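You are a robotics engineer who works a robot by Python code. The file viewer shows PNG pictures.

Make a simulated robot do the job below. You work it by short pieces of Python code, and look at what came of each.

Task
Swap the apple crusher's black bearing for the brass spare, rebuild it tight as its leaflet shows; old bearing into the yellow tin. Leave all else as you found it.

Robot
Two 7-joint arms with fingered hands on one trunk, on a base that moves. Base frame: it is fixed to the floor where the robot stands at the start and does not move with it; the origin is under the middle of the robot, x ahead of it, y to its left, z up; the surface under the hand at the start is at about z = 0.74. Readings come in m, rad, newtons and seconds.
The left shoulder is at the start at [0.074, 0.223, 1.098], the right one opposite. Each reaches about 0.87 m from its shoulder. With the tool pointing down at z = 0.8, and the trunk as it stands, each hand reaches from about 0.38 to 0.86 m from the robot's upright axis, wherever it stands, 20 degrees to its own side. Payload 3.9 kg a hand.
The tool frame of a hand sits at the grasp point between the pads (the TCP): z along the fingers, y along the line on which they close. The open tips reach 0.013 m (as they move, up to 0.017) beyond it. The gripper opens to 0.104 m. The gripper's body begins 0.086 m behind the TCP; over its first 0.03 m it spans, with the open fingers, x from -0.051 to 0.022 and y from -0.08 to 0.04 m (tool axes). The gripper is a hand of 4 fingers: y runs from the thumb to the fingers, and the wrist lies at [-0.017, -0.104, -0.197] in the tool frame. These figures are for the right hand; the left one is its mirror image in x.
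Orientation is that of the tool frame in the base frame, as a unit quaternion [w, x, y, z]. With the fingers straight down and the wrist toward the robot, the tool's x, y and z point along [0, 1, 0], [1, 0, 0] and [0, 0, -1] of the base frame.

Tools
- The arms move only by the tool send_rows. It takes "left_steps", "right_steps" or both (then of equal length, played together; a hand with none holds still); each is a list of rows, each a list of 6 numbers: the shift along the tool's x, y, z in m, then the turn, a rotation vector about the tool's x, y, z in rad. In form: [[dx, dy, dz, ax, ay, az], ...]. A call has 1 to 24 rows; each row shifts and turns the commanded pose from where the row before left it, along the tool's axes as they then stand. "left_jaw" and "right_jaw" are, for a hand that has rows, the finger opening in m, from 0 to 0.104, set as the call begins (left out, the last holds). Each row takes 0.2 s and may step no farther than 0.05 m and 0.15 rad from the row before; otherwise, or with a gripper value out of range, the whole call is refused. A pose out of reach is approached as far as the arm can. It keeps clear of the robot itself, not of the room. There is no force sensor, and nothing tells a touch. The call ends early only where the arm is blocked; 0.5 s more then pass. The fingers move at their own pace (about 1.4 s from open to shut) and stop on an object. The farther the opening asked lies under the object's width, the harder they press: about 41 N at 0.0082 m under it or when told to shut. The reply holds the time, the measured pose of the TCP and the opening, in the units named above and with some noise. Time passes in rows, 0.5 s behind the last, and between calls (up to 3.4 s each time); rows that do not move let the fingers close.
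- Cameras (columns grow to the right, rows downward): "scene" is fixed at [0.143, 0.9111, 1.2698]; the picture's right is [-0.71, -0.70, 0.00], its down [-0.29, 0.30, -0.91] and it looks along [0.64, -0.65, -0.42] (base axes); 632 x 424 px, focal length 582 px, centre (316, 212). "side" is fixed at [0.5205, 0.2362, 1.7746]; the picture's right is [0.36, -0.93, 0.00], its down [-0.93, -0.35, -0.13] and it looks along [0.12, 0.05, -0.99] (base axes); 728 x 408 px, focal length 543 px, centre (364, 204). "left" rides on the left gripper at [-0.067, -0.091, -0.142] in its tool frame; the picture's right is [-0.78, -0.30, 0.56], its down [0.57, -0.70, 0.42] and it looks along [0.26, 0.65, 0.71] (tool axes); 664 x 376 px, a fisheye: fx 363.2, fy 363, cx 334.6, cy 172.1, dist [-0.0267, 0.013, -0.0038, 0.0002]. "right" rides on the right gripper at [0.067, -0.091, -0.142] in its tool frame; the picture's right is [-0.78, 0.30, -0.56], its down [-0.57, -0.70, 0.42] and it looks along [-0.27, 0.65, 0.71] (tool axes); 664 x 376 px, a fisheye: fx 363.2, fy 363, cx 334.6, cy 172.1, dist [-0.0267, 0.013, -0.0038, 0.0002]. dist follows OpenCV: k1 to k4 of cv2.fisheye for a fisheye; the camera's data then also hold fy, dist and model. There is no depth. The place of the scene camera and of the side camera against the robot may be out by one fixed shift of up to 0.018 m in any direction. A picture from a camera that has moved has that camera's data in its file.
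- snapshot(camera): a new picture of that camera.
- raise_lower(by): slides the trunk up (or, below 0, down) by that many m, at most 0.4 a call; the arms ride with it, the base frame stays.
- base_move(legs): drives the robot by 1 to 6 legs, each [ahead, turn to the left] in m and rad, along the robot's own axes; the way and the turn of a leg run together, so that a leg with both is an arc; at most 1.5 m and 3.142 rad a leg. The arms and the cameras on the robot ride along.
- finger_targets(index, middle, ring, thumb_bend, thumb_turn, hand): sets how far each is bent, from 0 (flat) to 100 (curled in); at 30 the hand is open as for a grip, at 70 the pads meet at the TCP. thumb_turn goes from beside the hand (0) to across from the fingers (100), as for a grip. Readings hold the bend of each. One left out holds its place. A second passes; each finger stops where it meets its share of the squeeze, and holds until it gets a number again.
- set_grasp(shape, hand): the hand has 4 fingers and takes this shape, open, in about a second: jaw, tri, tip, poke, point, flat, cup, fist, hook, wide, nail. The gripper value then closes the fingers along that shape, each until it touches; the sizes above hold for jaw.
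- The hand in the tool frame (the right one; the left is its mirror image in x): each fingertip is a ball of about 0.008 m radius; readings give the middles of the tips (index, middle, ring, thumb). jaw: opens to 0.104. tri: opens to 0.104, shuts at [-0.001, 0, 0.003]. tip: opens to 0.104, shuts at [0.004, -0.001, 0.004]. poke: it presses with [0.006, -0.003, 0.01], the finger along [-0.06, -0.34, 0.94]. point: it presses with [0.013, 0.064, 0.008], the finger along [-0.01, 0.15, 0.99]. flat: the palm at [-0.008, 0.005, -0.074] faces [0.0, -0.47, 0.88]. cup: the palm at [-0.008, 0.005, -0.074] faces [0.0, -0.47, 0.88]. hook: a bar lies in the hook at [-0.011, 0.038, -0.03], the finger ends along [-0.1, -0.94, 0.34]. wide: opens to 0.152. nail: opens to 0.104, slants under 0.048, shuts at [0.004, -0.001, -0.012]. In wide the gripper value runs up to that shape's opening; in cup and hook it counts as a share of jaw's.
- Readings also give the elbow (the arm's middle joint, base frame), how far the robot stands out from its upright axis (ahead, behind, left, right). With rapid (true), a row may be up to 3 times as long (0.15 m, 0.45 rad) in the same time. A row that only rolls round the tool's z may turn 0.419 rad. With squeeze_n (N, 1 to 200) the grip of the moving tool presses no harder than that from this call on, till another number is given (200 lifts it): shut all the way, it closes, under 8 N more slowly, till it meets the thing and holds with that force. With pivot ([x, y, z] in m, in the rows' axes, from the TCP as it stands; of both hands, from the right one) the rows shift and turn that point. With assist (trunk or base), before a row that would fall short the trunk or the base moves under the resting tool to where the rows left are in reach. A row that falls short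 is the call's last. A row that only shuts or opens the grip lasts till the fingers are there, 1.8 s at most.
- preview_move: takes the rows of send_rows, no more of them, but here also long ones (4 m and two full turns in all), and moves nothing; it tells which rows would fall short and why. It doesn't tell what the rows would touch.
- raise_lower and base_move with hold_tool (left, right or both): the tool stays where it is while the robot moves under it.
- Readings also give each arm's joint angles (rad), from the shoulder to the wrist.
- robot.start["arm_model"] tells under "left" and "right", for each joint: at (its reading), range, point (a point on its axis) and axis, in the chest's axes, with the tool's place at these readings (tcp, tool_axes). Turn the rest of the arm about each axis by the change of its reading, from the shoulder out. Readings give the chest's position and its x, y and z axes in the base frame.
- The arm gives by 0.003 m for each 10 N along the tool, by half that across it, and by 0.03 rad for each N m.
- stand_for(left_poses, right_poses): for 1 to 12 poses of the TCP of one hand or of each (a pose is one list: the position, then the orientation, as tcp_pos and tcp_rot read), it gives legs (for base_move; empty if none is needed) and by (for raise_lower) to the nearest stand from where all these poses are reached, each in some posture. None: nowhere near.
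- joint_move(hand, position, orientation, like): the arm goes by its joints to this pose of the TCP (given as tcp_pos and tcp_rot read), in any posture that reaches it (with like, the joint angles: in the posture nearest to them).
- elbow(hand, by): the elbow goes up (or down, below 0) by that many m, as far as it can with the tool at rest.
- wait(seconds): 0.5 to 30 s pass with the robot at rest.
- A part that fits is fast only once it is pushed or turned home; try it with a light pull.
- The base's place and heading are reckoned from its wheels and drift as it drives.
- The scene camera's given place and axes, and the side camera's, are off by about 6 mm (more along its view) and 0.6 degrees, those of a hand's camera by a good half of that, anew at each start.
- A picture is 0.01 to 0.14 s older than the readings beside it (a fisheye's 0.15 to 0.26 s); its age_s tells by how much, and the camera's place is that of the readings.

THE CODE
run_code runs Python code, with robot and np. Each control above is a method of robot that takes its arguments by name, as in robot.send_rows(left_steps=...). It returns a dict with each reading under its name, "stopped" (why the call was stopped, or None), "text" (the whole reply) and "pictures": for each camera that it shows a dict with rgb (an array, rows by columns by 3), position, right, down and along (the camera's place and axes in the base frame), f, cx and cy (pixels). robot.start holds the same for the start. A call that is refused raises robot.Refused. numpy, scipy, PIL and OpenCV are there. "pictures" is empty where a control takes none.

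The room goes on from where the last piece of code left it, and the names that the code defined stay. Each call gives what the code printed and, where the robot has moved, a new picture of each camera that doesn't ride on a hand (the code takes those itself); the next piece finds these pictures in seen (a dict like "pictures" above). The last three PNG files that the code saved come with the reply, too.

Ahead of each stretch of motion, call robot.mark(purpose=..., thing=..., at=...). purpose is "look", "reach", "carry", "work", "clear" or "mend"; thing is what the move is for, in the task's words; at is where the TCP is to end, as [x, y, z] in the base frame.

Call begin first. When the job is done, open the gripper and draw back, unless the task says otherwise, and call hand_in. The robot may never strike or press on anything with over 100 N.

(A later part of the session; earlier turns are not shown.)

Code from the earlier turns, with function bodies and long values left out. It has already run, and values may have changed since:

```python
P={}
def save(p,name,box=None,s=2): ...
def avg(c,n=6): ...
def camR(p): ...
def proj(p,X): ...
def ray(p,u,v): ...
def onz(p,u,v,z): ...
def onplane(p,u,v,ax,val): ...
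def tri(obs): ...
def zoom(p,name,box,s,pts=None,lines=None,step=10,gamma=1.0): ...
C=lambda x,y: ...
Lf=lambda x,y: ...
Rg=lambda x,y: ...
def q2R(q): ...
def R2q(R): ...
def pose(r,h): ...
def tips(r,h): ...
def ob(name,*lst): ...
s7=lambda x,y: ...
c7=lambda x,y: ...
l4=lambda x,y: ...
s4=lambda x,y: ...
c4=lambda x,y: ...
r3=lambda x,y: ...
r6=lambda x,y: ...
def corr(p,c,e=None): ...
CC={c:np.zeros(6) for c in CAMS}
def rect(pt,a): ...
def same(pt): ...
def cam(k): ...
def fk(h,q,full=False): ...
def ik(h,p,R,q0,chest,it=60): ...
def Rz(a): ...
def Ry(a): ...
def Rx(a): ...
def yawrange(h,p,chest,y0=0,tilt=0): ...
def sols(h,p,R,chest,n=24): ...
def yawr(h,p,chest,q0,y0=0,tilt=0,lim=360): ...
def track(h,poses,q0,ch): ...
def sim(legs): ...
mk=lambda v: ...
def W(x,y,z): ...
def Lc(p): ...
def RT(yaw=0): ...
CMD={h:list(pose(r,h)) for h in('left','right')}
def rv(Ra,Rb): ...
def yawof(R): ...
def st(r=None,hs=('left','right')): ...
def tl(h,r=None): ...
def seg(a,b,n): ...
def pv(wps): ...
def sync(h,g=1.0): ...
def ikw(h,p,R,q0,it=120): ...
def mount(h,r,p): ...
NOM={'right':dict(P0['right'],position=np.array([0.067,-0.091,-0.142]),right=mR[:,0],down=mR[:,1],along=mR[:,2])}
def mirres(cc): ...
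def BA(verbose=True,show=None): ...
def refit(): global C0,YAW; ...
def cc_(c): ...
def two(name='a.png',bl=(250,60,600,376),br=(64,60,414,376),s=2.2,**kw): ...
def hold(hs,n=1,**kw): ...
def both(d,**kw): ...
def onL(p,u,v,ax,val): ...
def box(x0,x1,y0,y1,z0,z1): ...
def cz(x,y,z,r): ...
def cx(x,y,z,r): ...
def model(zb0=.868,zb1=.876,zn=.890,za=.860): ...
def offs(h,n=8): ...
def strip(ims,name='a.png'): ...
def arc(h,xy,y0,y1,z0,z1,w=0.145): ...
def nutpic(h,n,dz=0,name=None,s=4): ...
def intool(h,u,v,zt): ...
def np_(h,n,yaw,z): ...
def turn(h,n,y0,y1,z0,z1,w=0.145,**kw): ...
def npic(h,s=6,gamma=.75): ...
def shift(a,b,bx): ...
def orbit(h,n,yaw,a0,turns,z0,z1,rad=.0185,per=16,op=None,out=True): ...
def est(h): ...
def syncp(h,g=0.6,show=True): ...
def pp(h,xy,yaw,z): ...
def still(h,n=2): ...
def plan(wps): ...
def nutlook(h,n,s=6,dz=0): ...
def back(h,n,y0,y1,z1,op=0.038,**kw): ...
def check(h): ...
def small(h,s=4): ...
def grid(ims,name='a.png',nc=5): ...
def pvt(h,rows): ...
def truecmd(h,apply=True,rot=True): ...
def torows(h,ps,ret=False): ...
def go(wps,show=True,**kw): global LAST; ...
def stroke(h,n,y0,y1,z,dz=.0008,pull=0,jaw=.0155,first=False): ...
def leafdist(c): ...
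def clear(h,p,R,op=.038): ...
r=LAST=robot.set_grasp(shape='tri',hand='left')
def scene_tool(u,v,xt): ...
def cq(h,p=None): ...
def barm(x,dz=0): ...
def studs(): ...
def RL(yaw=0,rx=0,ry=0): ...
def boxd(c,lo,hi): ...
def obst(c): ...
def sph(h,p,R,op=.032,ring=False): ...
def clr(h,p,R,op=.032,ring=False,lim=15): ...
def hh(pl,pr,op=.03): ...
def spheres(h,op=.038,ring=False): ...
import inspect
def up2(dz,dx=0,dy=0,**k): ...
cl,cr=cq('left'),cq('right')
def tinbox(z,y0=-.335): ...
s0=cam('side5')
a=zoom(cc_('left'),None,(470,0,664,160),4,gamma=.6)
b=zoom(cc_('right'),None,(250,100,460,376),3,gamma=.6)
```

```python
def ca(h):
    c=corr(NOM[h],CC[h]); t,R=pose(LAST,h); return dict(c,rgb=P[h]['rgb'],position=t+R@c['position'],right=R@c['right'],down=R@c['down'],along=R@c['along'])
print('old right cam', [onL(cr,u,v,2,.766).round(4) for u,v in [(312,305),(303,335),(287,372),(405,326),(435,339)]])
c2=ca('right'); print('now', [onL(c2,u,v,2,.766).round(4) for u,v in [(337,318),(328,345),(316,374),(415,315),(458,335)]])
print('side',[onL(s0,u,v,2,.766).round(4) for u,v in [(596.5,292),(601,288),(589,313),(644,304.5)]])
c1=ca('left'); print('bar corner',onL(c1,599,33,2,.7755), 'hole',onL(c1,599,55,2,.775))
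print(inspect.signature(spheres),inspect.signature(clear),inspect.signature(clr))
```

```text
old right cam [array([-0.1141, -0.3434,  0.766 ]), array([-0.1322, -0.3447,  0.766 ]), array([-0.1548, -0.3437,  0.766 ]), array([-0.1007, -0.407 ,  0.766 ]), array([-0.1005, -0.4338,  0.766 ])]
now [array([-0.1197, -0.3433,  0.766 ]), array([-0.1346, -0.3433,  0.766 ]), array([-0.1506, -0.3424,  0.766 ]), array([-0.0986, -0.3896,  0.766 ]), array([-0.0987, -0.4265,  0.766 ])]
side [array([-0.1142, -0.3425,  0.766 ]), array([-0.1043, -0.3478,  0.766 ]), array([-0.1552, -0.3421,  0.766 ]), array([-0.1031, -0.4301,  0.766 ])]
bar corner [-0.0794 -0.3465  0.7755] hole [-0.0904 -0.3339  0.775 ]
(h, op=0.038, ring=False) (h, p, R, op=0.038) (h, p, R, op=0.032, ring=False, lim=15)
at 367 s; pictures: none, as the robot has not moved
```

```python
S=spheres('left',.0166,True); print(type(S), np.shape(S) if not isinstance(S,tuple) else [np.shape(s) for s in S])
robot.mark(purpose='mend',thing='front bar',at=list(W(-.0915,-.3155,.763)))
def pr(l,r,**k): return dict(left=(W(*l),None),right=(W(*r),None),**k)
go([pr((-.0937,-.170,.771),(-.0925,-.323,.779),n=2),pr((-.0937,-.1625,.772),(-.0915,-.3155,.776),n=2),pr((-.0937,-.1625,.767),(-.0915,-.3155,.768),n=2),pr((-.0937,-.1625,.763),(-.0915,-.3155,.763),n=2),pr((-.0937,-.1625,.763),(-.0915,-.3155,.763),n=1)])
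for c in ['left','right','side']: P[c]=avg(c,3)
BF3=dict(P={c:P[c] for c in P},cmd={h:[CMD[h][0].copy(),CMD[h][1].copy()] for h in CMD})
two('a.png',bl=(200,0,664,376),br=(0,0,464,376),s=1.7,gamma=.7); print(LAST['chest position'],LAST['chest axes'])
```

```text
<class 'numpy.ndarray'> (70, 4)
t=369.7 left L=[-0.0932 -0.1609  0.7644] yaw=0.1 err(mm,L)=[0.5 1.6 1.4] rot(deg)=[-0.1  0.   0.1] op=0.0168 bend=[63.0, 64.0, 100.0, 62.0, 100.0] q=[ 0.61  0.04 -1.36  1.19 -0.07 -1.14  1.62]
t=369.7 right L=[-0.0915 -0.3153  0.7651] yaw=-0.1 err(mm,L)=[-0.   0.3  2.1] rot(deg)=[-0.1 -0.2 -0.1] op=0.0169 bend=[64.0, 64.0, 100.0, 62.0, 100.0] q=[ 0.38  1.24 -1.28  1.71 -0.05 -0.42  1.68]
[0.1806, 0.1933, 1.2769] [[0.9995, -0.033, 0.0001], [0.033, 0.9995, 0.0001], [-0.0001, -0.0001, 1.0]]
at 370 s; pictures: scene, side, a.png
```

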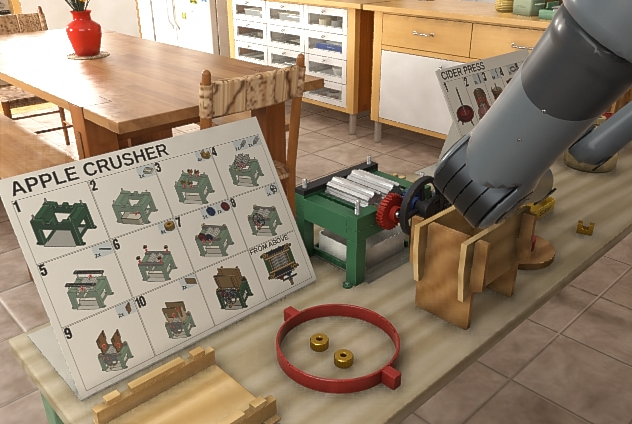

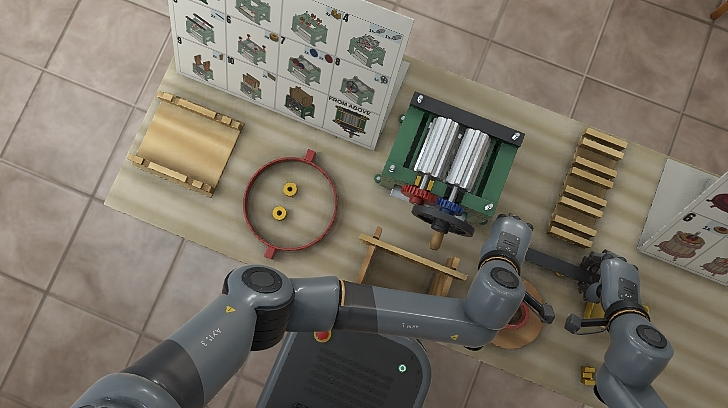

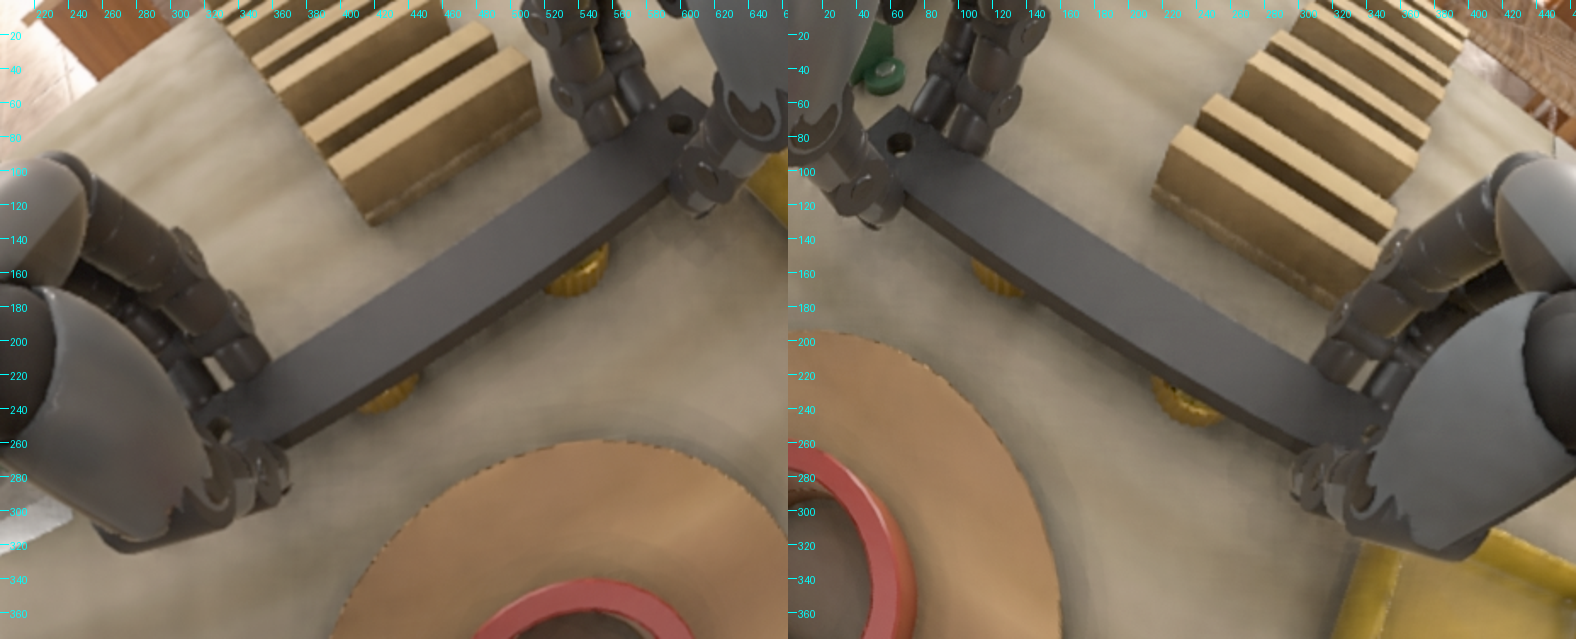

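```python
robot.mark(purpose='clear',thing='front bar',at=list(W(-.0915,-.3155,.80)))
hold(['left','right'],1,left_jaw=.029,right_jaw=.029)
go([pr((-.0937,-.164,.79),(-.0915,-.3165,.79),v=.014)],show=False)
robot.mark(purpose='reach',thing='back bar',at=list(W(.0652,-.075,.8815)))
go([pr((-.092,-.166,.87),(-.09,-.316,.87),v=.04),pr((-.08,-.155,.93),(-.08,-.30,.93),v=.04),pr((-.045,-.07,.942),(-.045,-.215,.942),v=.045),pr((-.03,-.04,.942),(-.03,-.185,.942),v=.04),pr((-.03,-.04,.942),(-.03,-.185,.942),n=1)],left_jaw=.036,right_jaw=.036)
for c in ['left','right','side']: P[c]=avg(c,4)
PB1={c:(cq(c) if c!='side' else P[c]) for c in ['left','right','side']}
two('a.png',bl=(200,0,664,376),br=(0,0,464,376),s=1.7,gamma=.7)
zoom(P['side'],'b.png',(400,60,660,340),3.5,gamma=.8,step=20)
```

```text
t=371.1 left L=[-0.0934 -0.162   0.7622] yaw=0.1 err(mm,L)=[ 0.3  0.5 -0.8] rot(deg)=[-0.2  0.1  0.1] op=0.0287 bend=[58.0, 58.0, 96.0, 58.0, 100.0] q=[ 0.61  0.04 -1.36  1.18 -0.07 -1.14  1.62]
t=371.1 right L=[-0.0912 -0.3146  0.7629] yaw=-0.0 err(mm,L)=[ 0.3  0.9 -0.1] rot(deg)=[-0.2  0.1 -0. ] op=0.0279 bend=[59.0, 59.0, 95.0, 59.0, 100.0] q=[ 0.38  1.24 -1.29  1.71 -0.04 -0.41  1.67]
t=374.5 left L=[-0.0303 -0.0407  0.9422] yaw=0.1 err(mm,L)=[-0.3 -0.7  0.2] rot(deg)=[-0.2  0.1  0.1] op=0.0341 bend=[56.0, 56.0, 95.0, 57.0, 100.0] q=[ 0.62  0.41 -1.    1.81  0.17 -1.44  1.26]
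t=374.5 right L=[-0.0298 -0.1851  0.9421] yaw=-0.2 err(mm,L)=[ 0.1 -0.1  0.1] rot(deg)=[-0.2  0.1 -0.2] op=0.0342 bend=[56.0, 56.0, 95.0, 57.0, 100.0] q=[ 0.85  1.26 -1.34  2.1   0.48 -0.9   1.48]
at 375 s; pictures: scene, side, a.png, b.png
```

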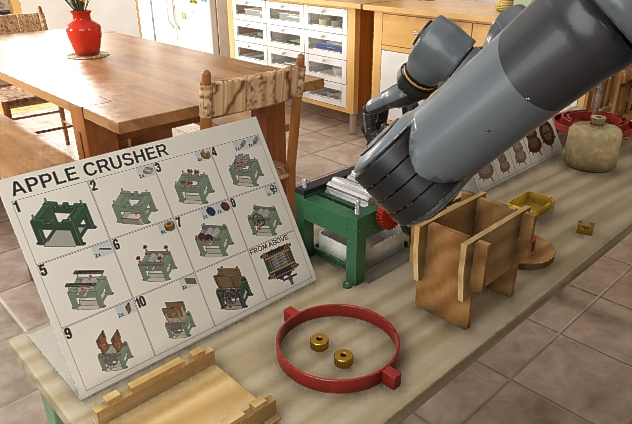

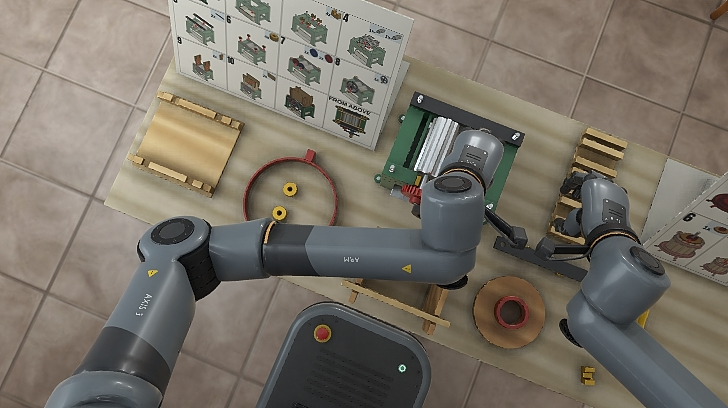

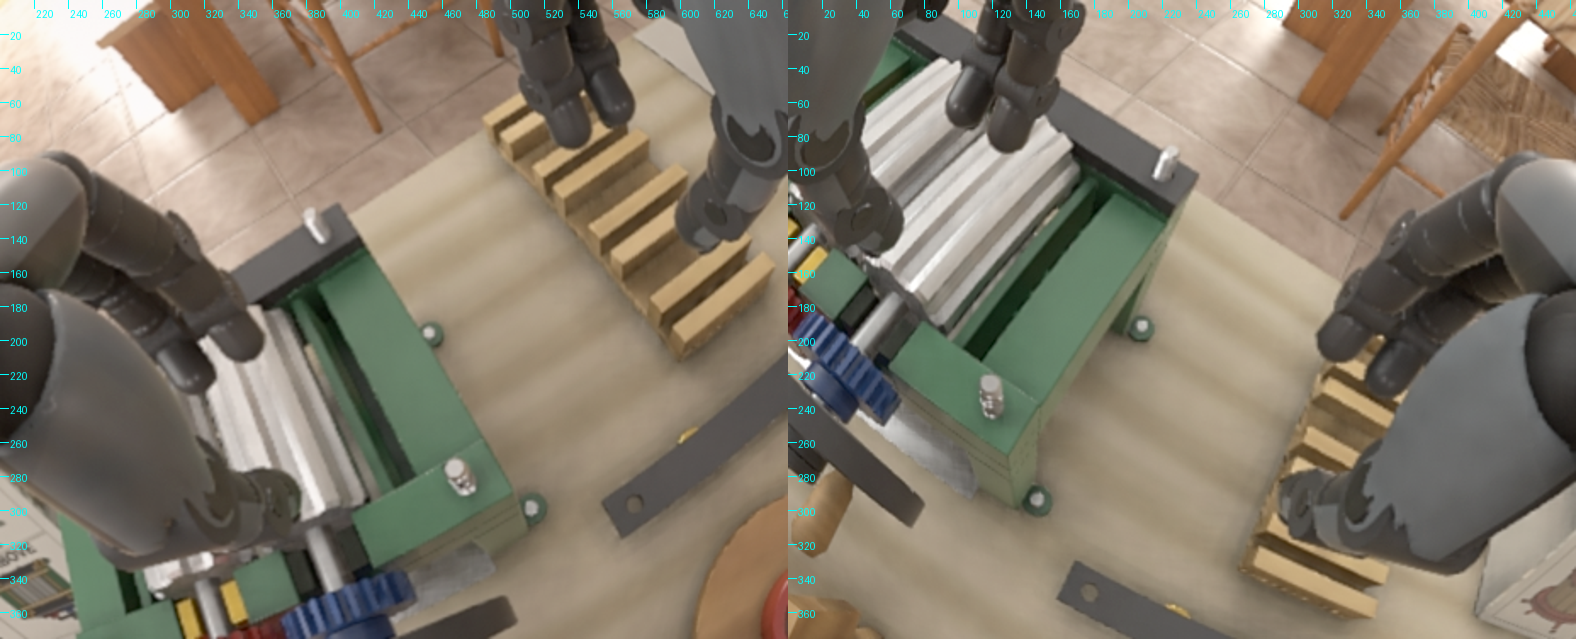

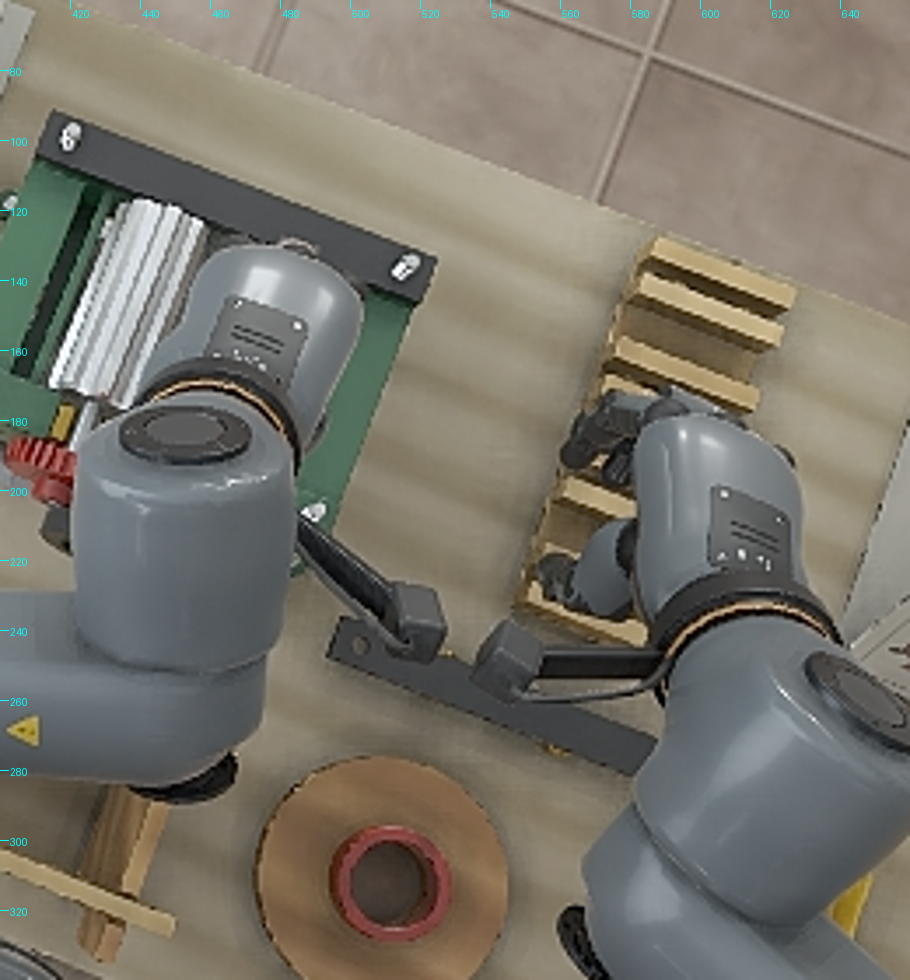

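```python
cl,cr=PB1['left'],PB1['right']
zoom(cl,'a.png',(280,270,470,376),8,gamma=.5)
zoom(cr,'b.png',(0,110,130,260),7,gamma=.5)
print(np.linalg.norm(cl['position']-cr['position']))
```

```text
0.04137512356278177
at 375 s; pictures: a.png, b.png
```

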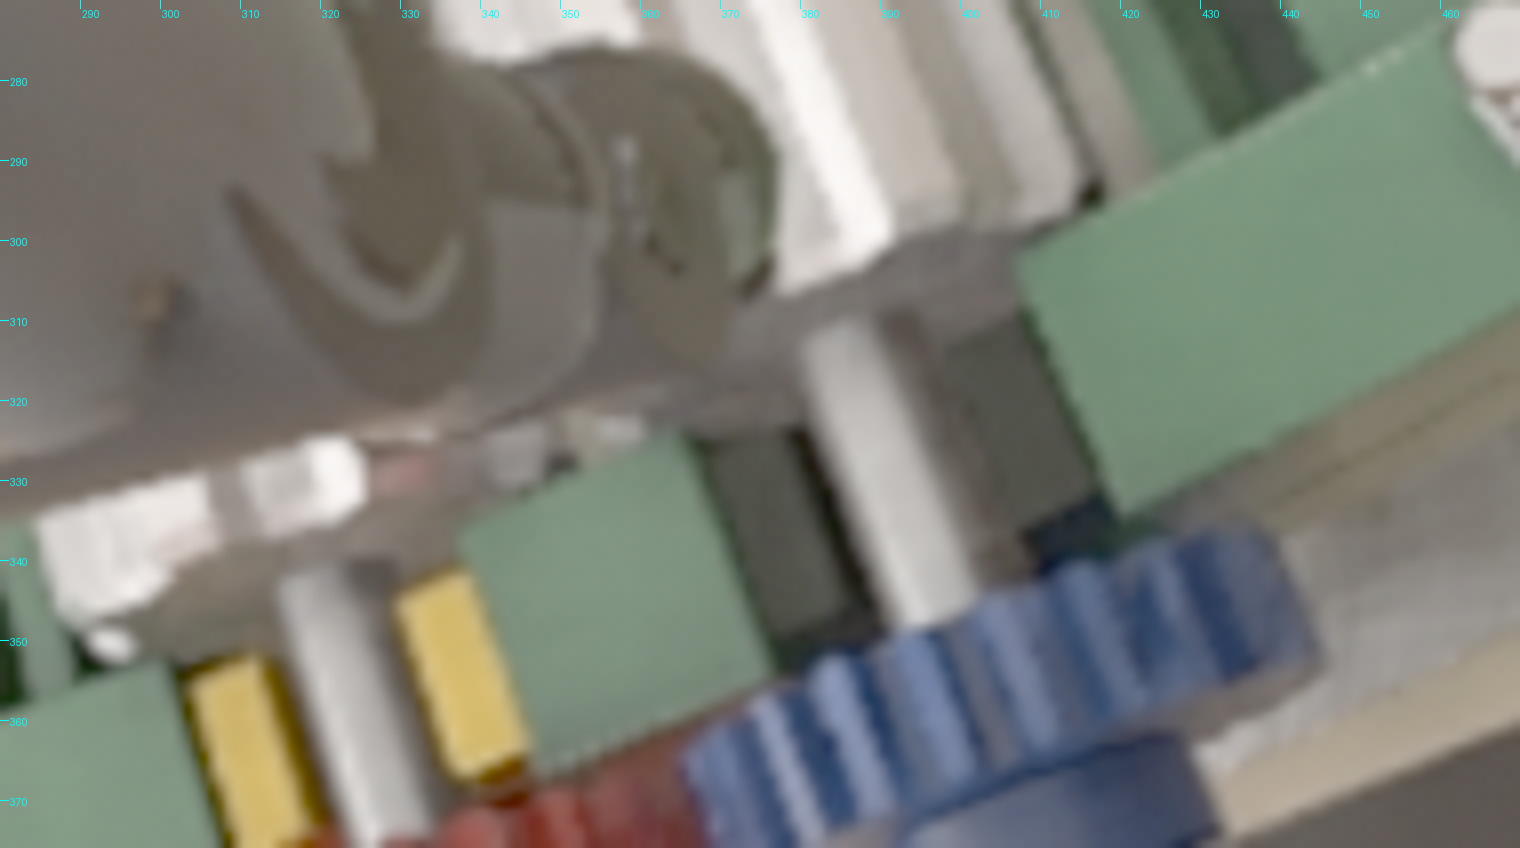

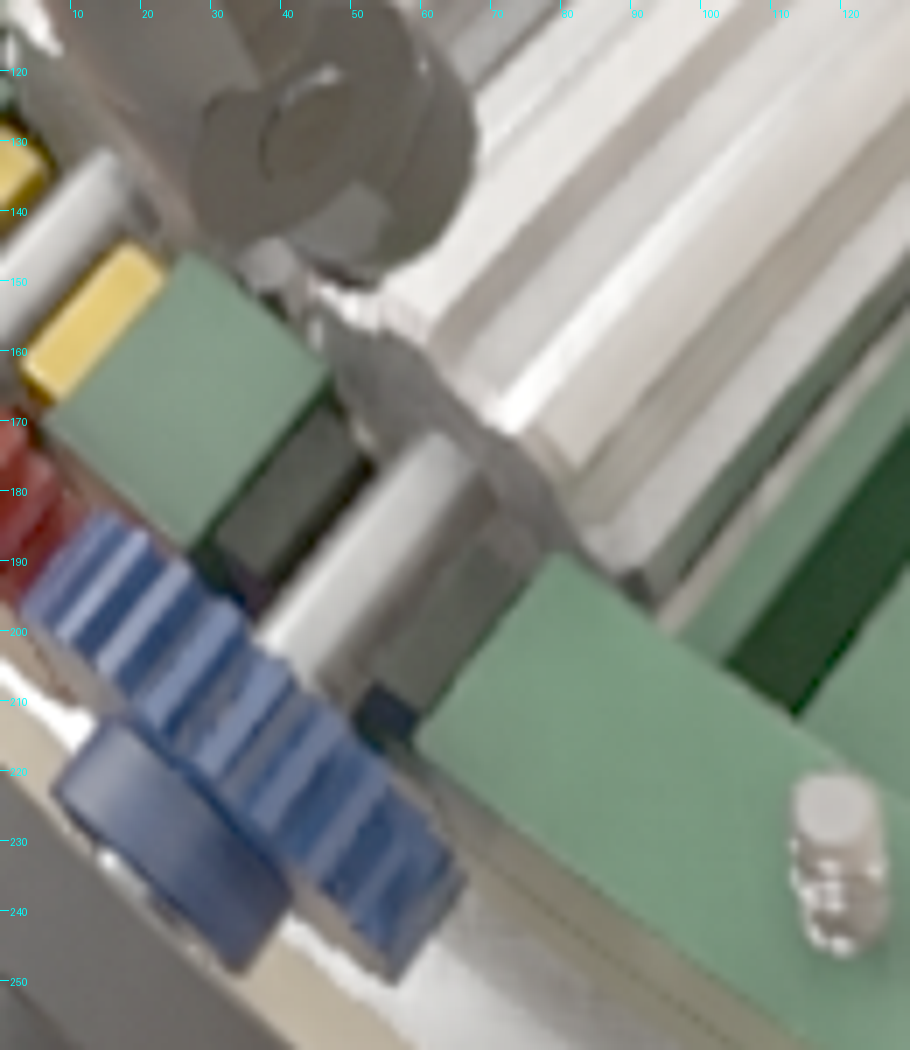

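```python
for n,(a,b) in dict(Rin=((407,303),(78.5,189)),Rout=((420,334),(59,215)),Lin=((364.5,322.5),(47,163)),Lout=((376.5,354.5),(27,188)),stud=((467.5,276),(119,225.5))).items():
    X,e=tri([(cl,*a),(cr,*b)]); z=.8735 if n!='stud' else .896; print(n,Lc(X).round(4),e,onL(cl,*a,2,z).round(4),onL(cr,*b,2,z).round(4))
for n,(a,b) in dict(bk1=((368.5,325),(46,168.5)),bk2=((377,349.5),(30.5,186)),bk3=((408,339),(52,207.5)),bk4=((399,314),(70,186)),br1=((338,341.5),(23.5,149)),br2=((346,364),(7.5,167.5))).items():
    X,e=tri([(cl,*a),(cr,*b)]); print(n,Lc(X).round(4),e,onL(cl,*a,2,.872).round(4),onL(cr,*b,2,.872).round(4))
wp=[pr((.02,.03,.94),(.02,-.115,.94),v=.04),pr((.058,.065,.925),(.058,-.079,.925),v=.03),pr((.0652,.069,.905),(.0652,-.075,.905),v=.015)]
pv(wp+[pr((.0652,.069,.8815),(.0652,-.075,.8815),v=.01)])
```

```text
Rin [-0.0538 -0.0448  0.8793] [[0.6, 0.1], [-0.2, -0.6]] [-0.0518 -0.0431  0.8735] [-0.0523 -0.0427  0.8735]
Rout [-0.0747 -0.0437  0.8762] [[0.3, -0.2], [-0.3, -0.2]] [-0.0742 -0.0428  0.8735] [-0.0741 -0.0428  0.8735]
Lin [-0.0531 -0.0145  0.8793] [[0.9, 0.5], [0.0, -1.0]] [-0.0507 -0.0119  0.8735] [-0.0519 -0.0117  0.8735]
Lout [-0.0745 -0.0126  0.8749] [[0.3, -0.2], [-0.3, -0.1]] [-0.0743 -0.0119  0.8735] [-0.0741 -0.0121  0.8735]
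stud [-0.0629 -0.0858  0.8985] [[0.3, -0.3], [-0.4, -0.1]] [-0.0622 -0.0855  0.896 ] [-0.0622 -0.0854  0.896 ]
bk1 [-0.056  -0.0163  0.8789] [[1.1, 0.9], [0.2, -1.4]] [-0.053  -0.0133  0.872 ] [-0.0549 -0.0131  0.872 ]
bk2 [-0.0722 -0.015   0.8771] [[0.4, 0.0], [-0.2, -0.3]] [-0.071  -0.0128  0.872 ] [-0.0712 -0.0124  0.872 ]
bk3 [-0.0728 -0.0341  0.8705] [[0.2, -0.4], [-0.5, 0.1]] [-0.0733 -0.0343  0.872 ] [-0.0729 -0.035   0.872 ]
bk4 [-0.0543 -0.035   0.8706] [[-0.2, -1.2], [-1.0, 0.8]] [-0.0555 -0.0351  0.872 ] [-0.0539 -0.0358  0.872 ]
br1 [-0.0564  0.0083  0.8777] [[0.4, -0.1], [-0.3, -0.3]] [-0.0547  0.0114  0.872 ] [-0.0548  0.0118  0.872 ]
br2 [-0.0735  0.0076  0.8788] [[0.5, 0.3], [-0.1, -0.5]] [-0.0718  0.0111  0.872 ] [-0.0724  0.0118  0.872 ]
10 every row is in reach
left fingertips at the last pose, as now bent (base frame): [[0.853, 0.247, 0.878], [0.854, 0.267, 0.877], [0.821, 0.292, 0.933], [0.8, 0.257, 0.879]]
right fingertips at the last pose, as now bent (base frame): [[0.851, 0.122, 0.879], [0.85, 0.102, 0.877], [0.817, 0.078, 0.933], [0.799, 0.114, 0.879]]
at 375 s; pictures: scene, side
```

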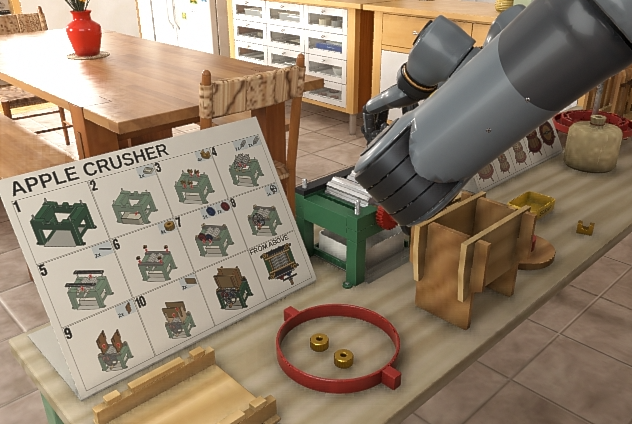

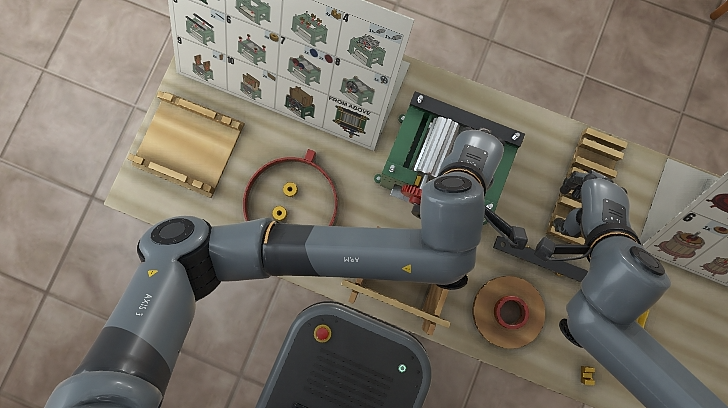

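```python
print(clr('left',W(.0652,.069,.8815),RL(0,-5),.036,True),clr('right',W(.0652,-.075,.8815),RL(0,6),.036,True))
go(wp+[pr((.0652,.069,.905),(.0652,-.075,.905),n=1)])
for c in ['left','right','side']: P[c]=avg(c,3)
cl,cr=cq('left'),cq('right')
L=barm(.0652)+studs()
a=zoom(cl,None,(200,0,664,376),1.7,gamma=.7,lines=L,step=20); b=zoom(cr,None,(0,0,464,376),1.7,gamma=.7,lines=L,step=20); strip([a,b],'a.png')
zoom(P['side'],'b.png',(360,40,580,240),4.5,gamma=.8,step=20)
```

```text
{'leaf': 14, 'frame': 1, 'stud': 14, 'roll': 8} {'frame': 1, 'stud': 13, 'roll': 14}
t=376.6 left L=[0.0666 0.0695 0.9042] yaw=0.1 err(mm,L)=[ 1.4  0.5 -0.8] rot(deg)=[-0.2  0.1  0.1] op=0.0341 bend=[56.0, 56.0, 95.0, 57.0, 100.0] q=[ 0.64  0.55 -0.88  1.57  0.34 -1.13  1.05]
t=376.6 right L=[ 0.064  -0.0761  0.9066] yaw=-0.2 err(mm,L)=[-1.3 -1.   1.6] rot(deg)=[-0.1 -0.2 -0.2] op=0.0342 bend=[56.0, 56.0, 95.0, 57.0, 100.0] q=[ 1.01  0.75 -1.39  1.6   0.55 -0.93  1.43]
at 377 s; pictures: scene, side, a.png, b.png
```

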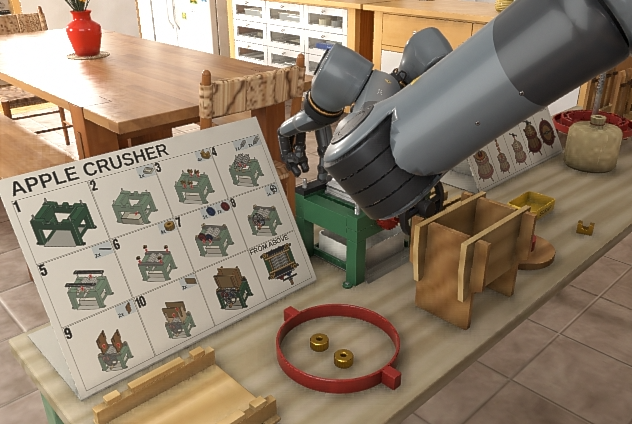

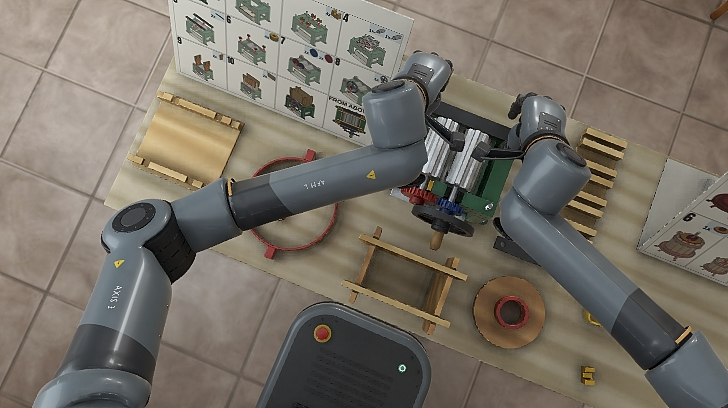

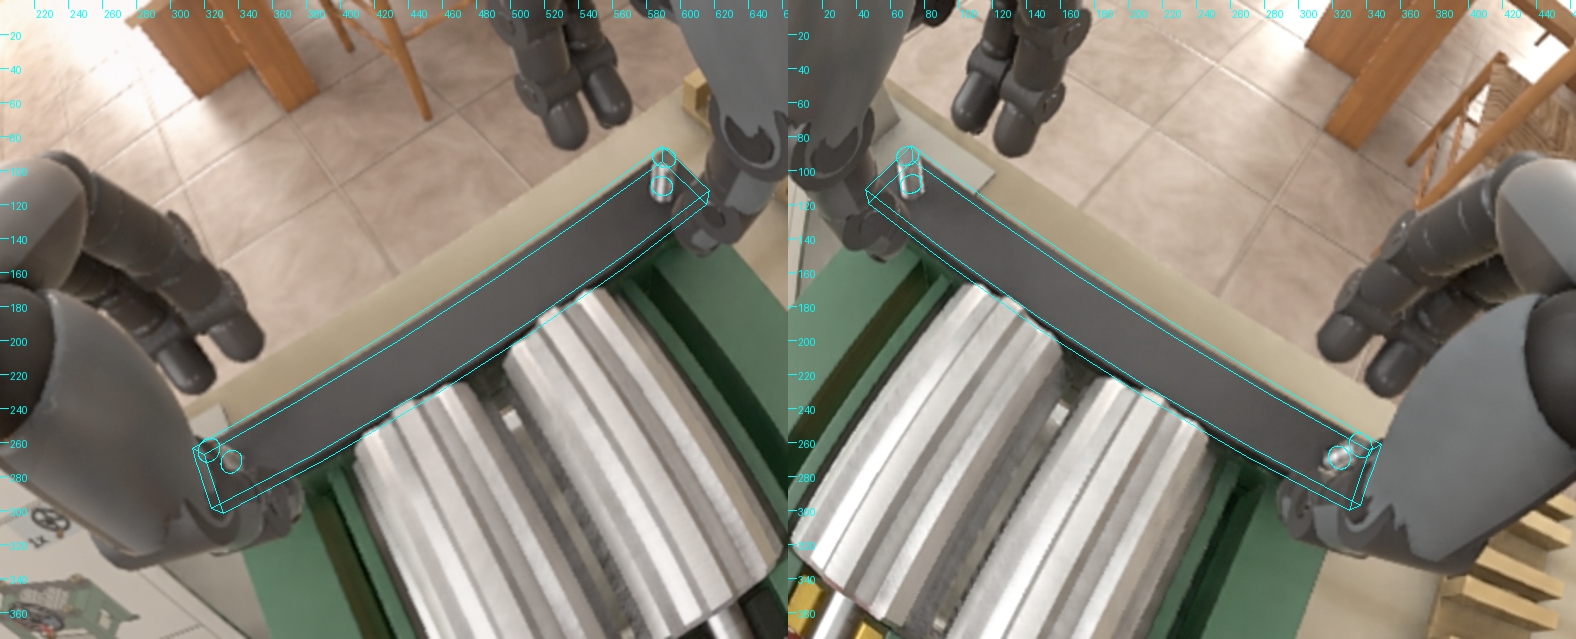

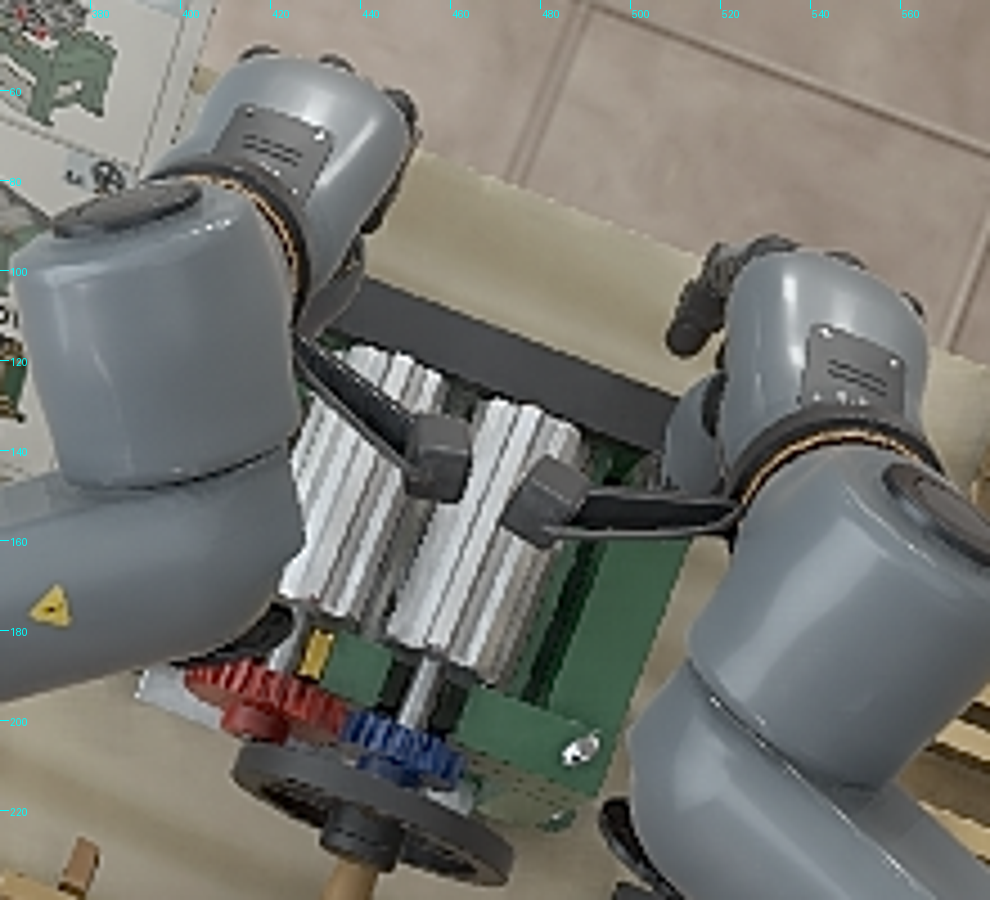

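```python
go([pr((.0652,.069,.8815),(.0652,-.075,.8815),v=.008)],show=False)
hold(['left','right'],1,left_jaw=.0125,right_jaw=.0125)
for c in ['left','right','side']: P[c]=avg(c,3)
BB0=dict(P={c:P[c] for c in P},cmd={h:[CMD[h][0].copy(),CMD[h][1].copy()] for h in CMD},r=LAST)
cl,cr=cq('left'),cq('right')
a=zoom(cl,None,(250,0,664,376),1.9,gamma=.7,step=20); b=zoom(cr,None,(0,0,414,376),1.9,gamma=.7,step=20); strip([a,b],'a.png')
print(tl('left').round(4),tl('right').round(4))
```

```text
t=379.2 left L=[0.066  0.0693 0.8811] yaw=0.1 err(mm,L)=[ 0.8  0.3 -0.4] rot(deg)=[-0.2  0.1  0.1] op=0.0188 bend=[63.0, 63.0, 99.0, 62.0, 100.0] q=[ 0.62  0.53 -0.89  1.52  0.31 -1.08  1.06]
t=379.2 right L=[ 0.0654 -0.0747  0.8821] yaw=-0.0 err(mm,L)=[0.2 0.2 0.6] rot(deg)=[-0.1 -0.  -0. ] op=0.0169 bend=[63.0, 63.0, 99.0, 61.0, 100.0] q=[ 0.98  0.71 -1.4   1.54  0.5  -0.9   1.44]
[[0.0833 0.0608 0.8779]
 [0.0832 0.08   0.877 ]
 [0.0587 0.1052 0.9385]
 [0.0494 0.0692 0.8794]] [[ 0.0824 -0.0654  0.8787]
 [ 0.0821 -0.085   0.8777]
 [ 0.0583 -0.111   0.9378]
 [ 0.0489 -0.0759  0.88  ]]
at 379 s; pictures: scene, side, a.png
```

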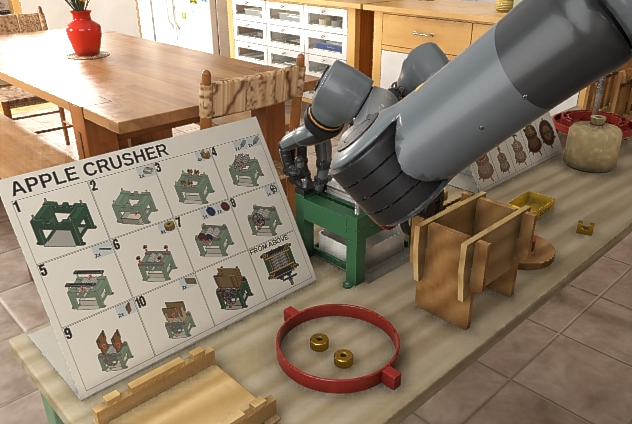

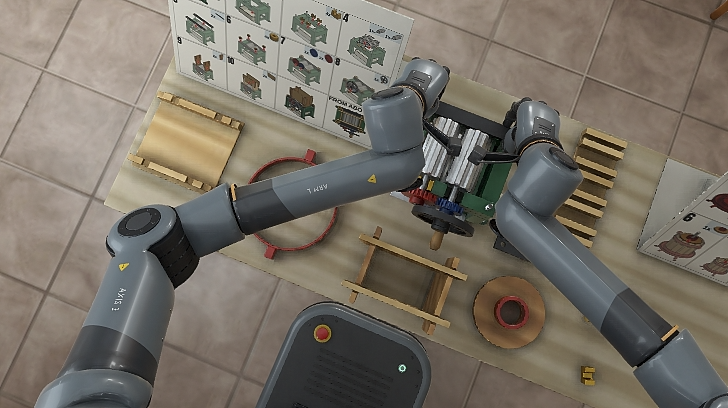

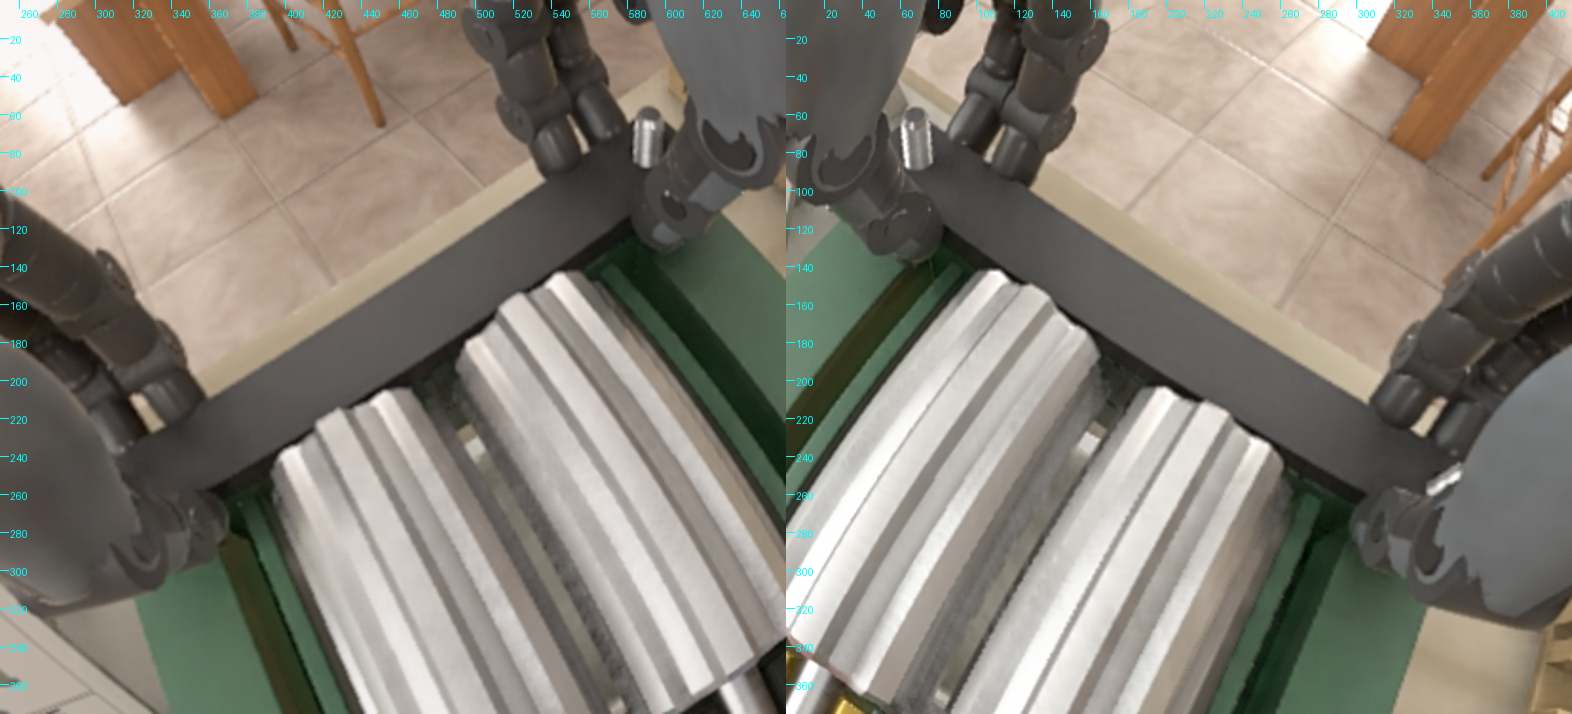

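```python
B0={h:CMD[h][0].copy() for h in CMD}
robot.mark(purpose='carry',thing='back bar',at=list(W(-.0265,-.327,.779)))
go([up2(.008,n=4),up2(.008,n=1)])
for c in ['left','right','side']: P[c]=avg(c,3)
BB1=dict(P={c:P[c] for c in P},cmd={h:[CMD[h][0].copy(),CMD[h][1].copy()] for h in CMD},r=LAST)
cl,cr=cq('left'),cq('right')
a=zoom(cl,None,(250,0,664,376),1.9,gamma=.7,step=20); b=zoom(cr,None,(0,0,414,376),1.9,gamma=.7,step=20); strip([a,b],'a.png')
print(shift(BB0['P']['side'],P['side'],(410,200,480,250)))
```

```text
t=380.6 left L=[0.0664 0.069  0.8891] yaw=0.1 err(mm,L)=[ 1.3 -0.  -0.4] rot(deg)=[-0.2  0.1  0.1] op=0.0184 bend=[63.0, 63.0, 100.0, 62.0, 100.0] q=[ 0.62  0.54 -0.88  1.54  0.32 -1.1   1.05]
t=380.6 right L=[ 0.0664 -0.0753  0.8893] yaw=-0.1 err(mm,L)=[ 1.2 -0.3 -0.2] rot(deg)=[-0.1 -0.  -0.1] op=0.0178 bend=[63.0, 63.0, 100.0, 62.0, 100.0] q=[ 0.98  0.72 -1.39  1.56  0.52 -0.91  1.43]
(array([-0.  , -0.01]), 0.998)
at 381 s; pictures: scene, side, a.png
```

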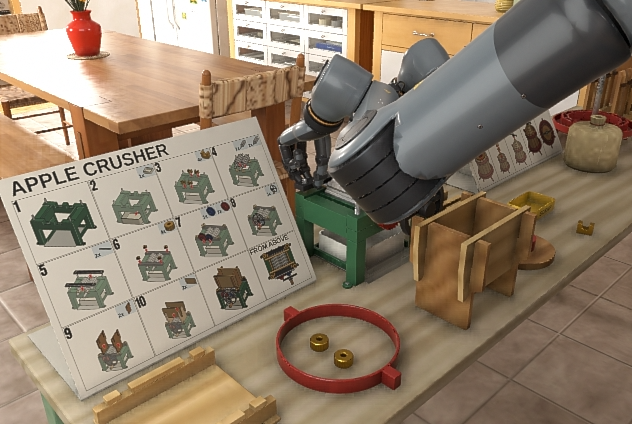

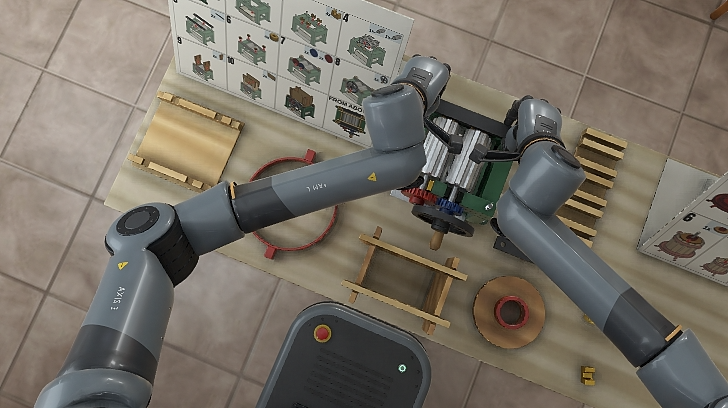

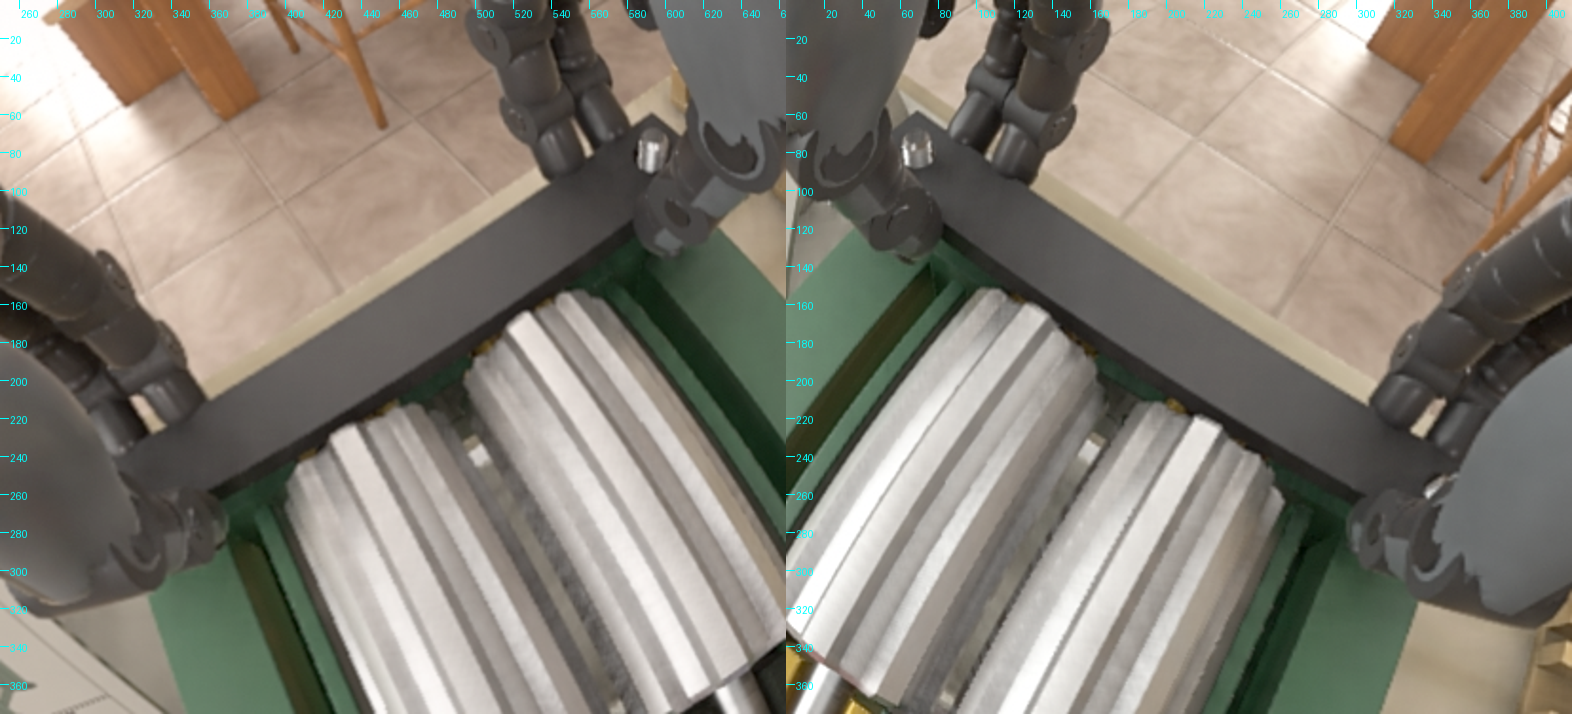

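```python
go([up2(.026,n=4),up2(.026,n=1)],show=False)
for c in ['left','right','side']: P[c]=avg(c,3)
BB2=dict(P={c:P[c] for c in P},cmd={h:[CMD[h][0].copy(),CMD[h][1].copy()] for h in CMD},r=LAST)
two('b.png',bl=(280,0,664,376),br=(0,0,384,376),s=2.0,gamma=.7)
wp=[up2(.042,dy=-.004,v=.016),up2(.046,dx=-.01,dy=-.03,v=.028),up2(.046,dx=-.075,dy=-.2,v=.04),up2(.03,dx=-.0917,dy=-.246,v=.035),up2(-.01,dx=-.0917,dy=-.252,v=.03),up2(-.078,dx=-.0917,dy=-.252,v=.028),up2(-.078,dx=-.0917,dy=-.252,n=1)]
pv(wp)
print(clr('right',W(-.0265,-.327,.779),RL(0,6),.02,True))
```

```text
17 every row is in reach
left fingertips at the last pose, as now bent (base frame): [[0.748, -0.002, 0.801], [0.748, 0.017, 0.8], [0.727, 0.043, 0.865], [0.714, 0.008, 0.801]]
right fingertips at the last pose, as now bent (base frame): [[0.745, -0.129, 0.801], [0.745, -0.148, 0.8], [0.723, -0.174, 0.865], [0.711, -0.137, 0.802]]
{'rack': 5}
at 382 s; pictures: scene, side, b.png
```

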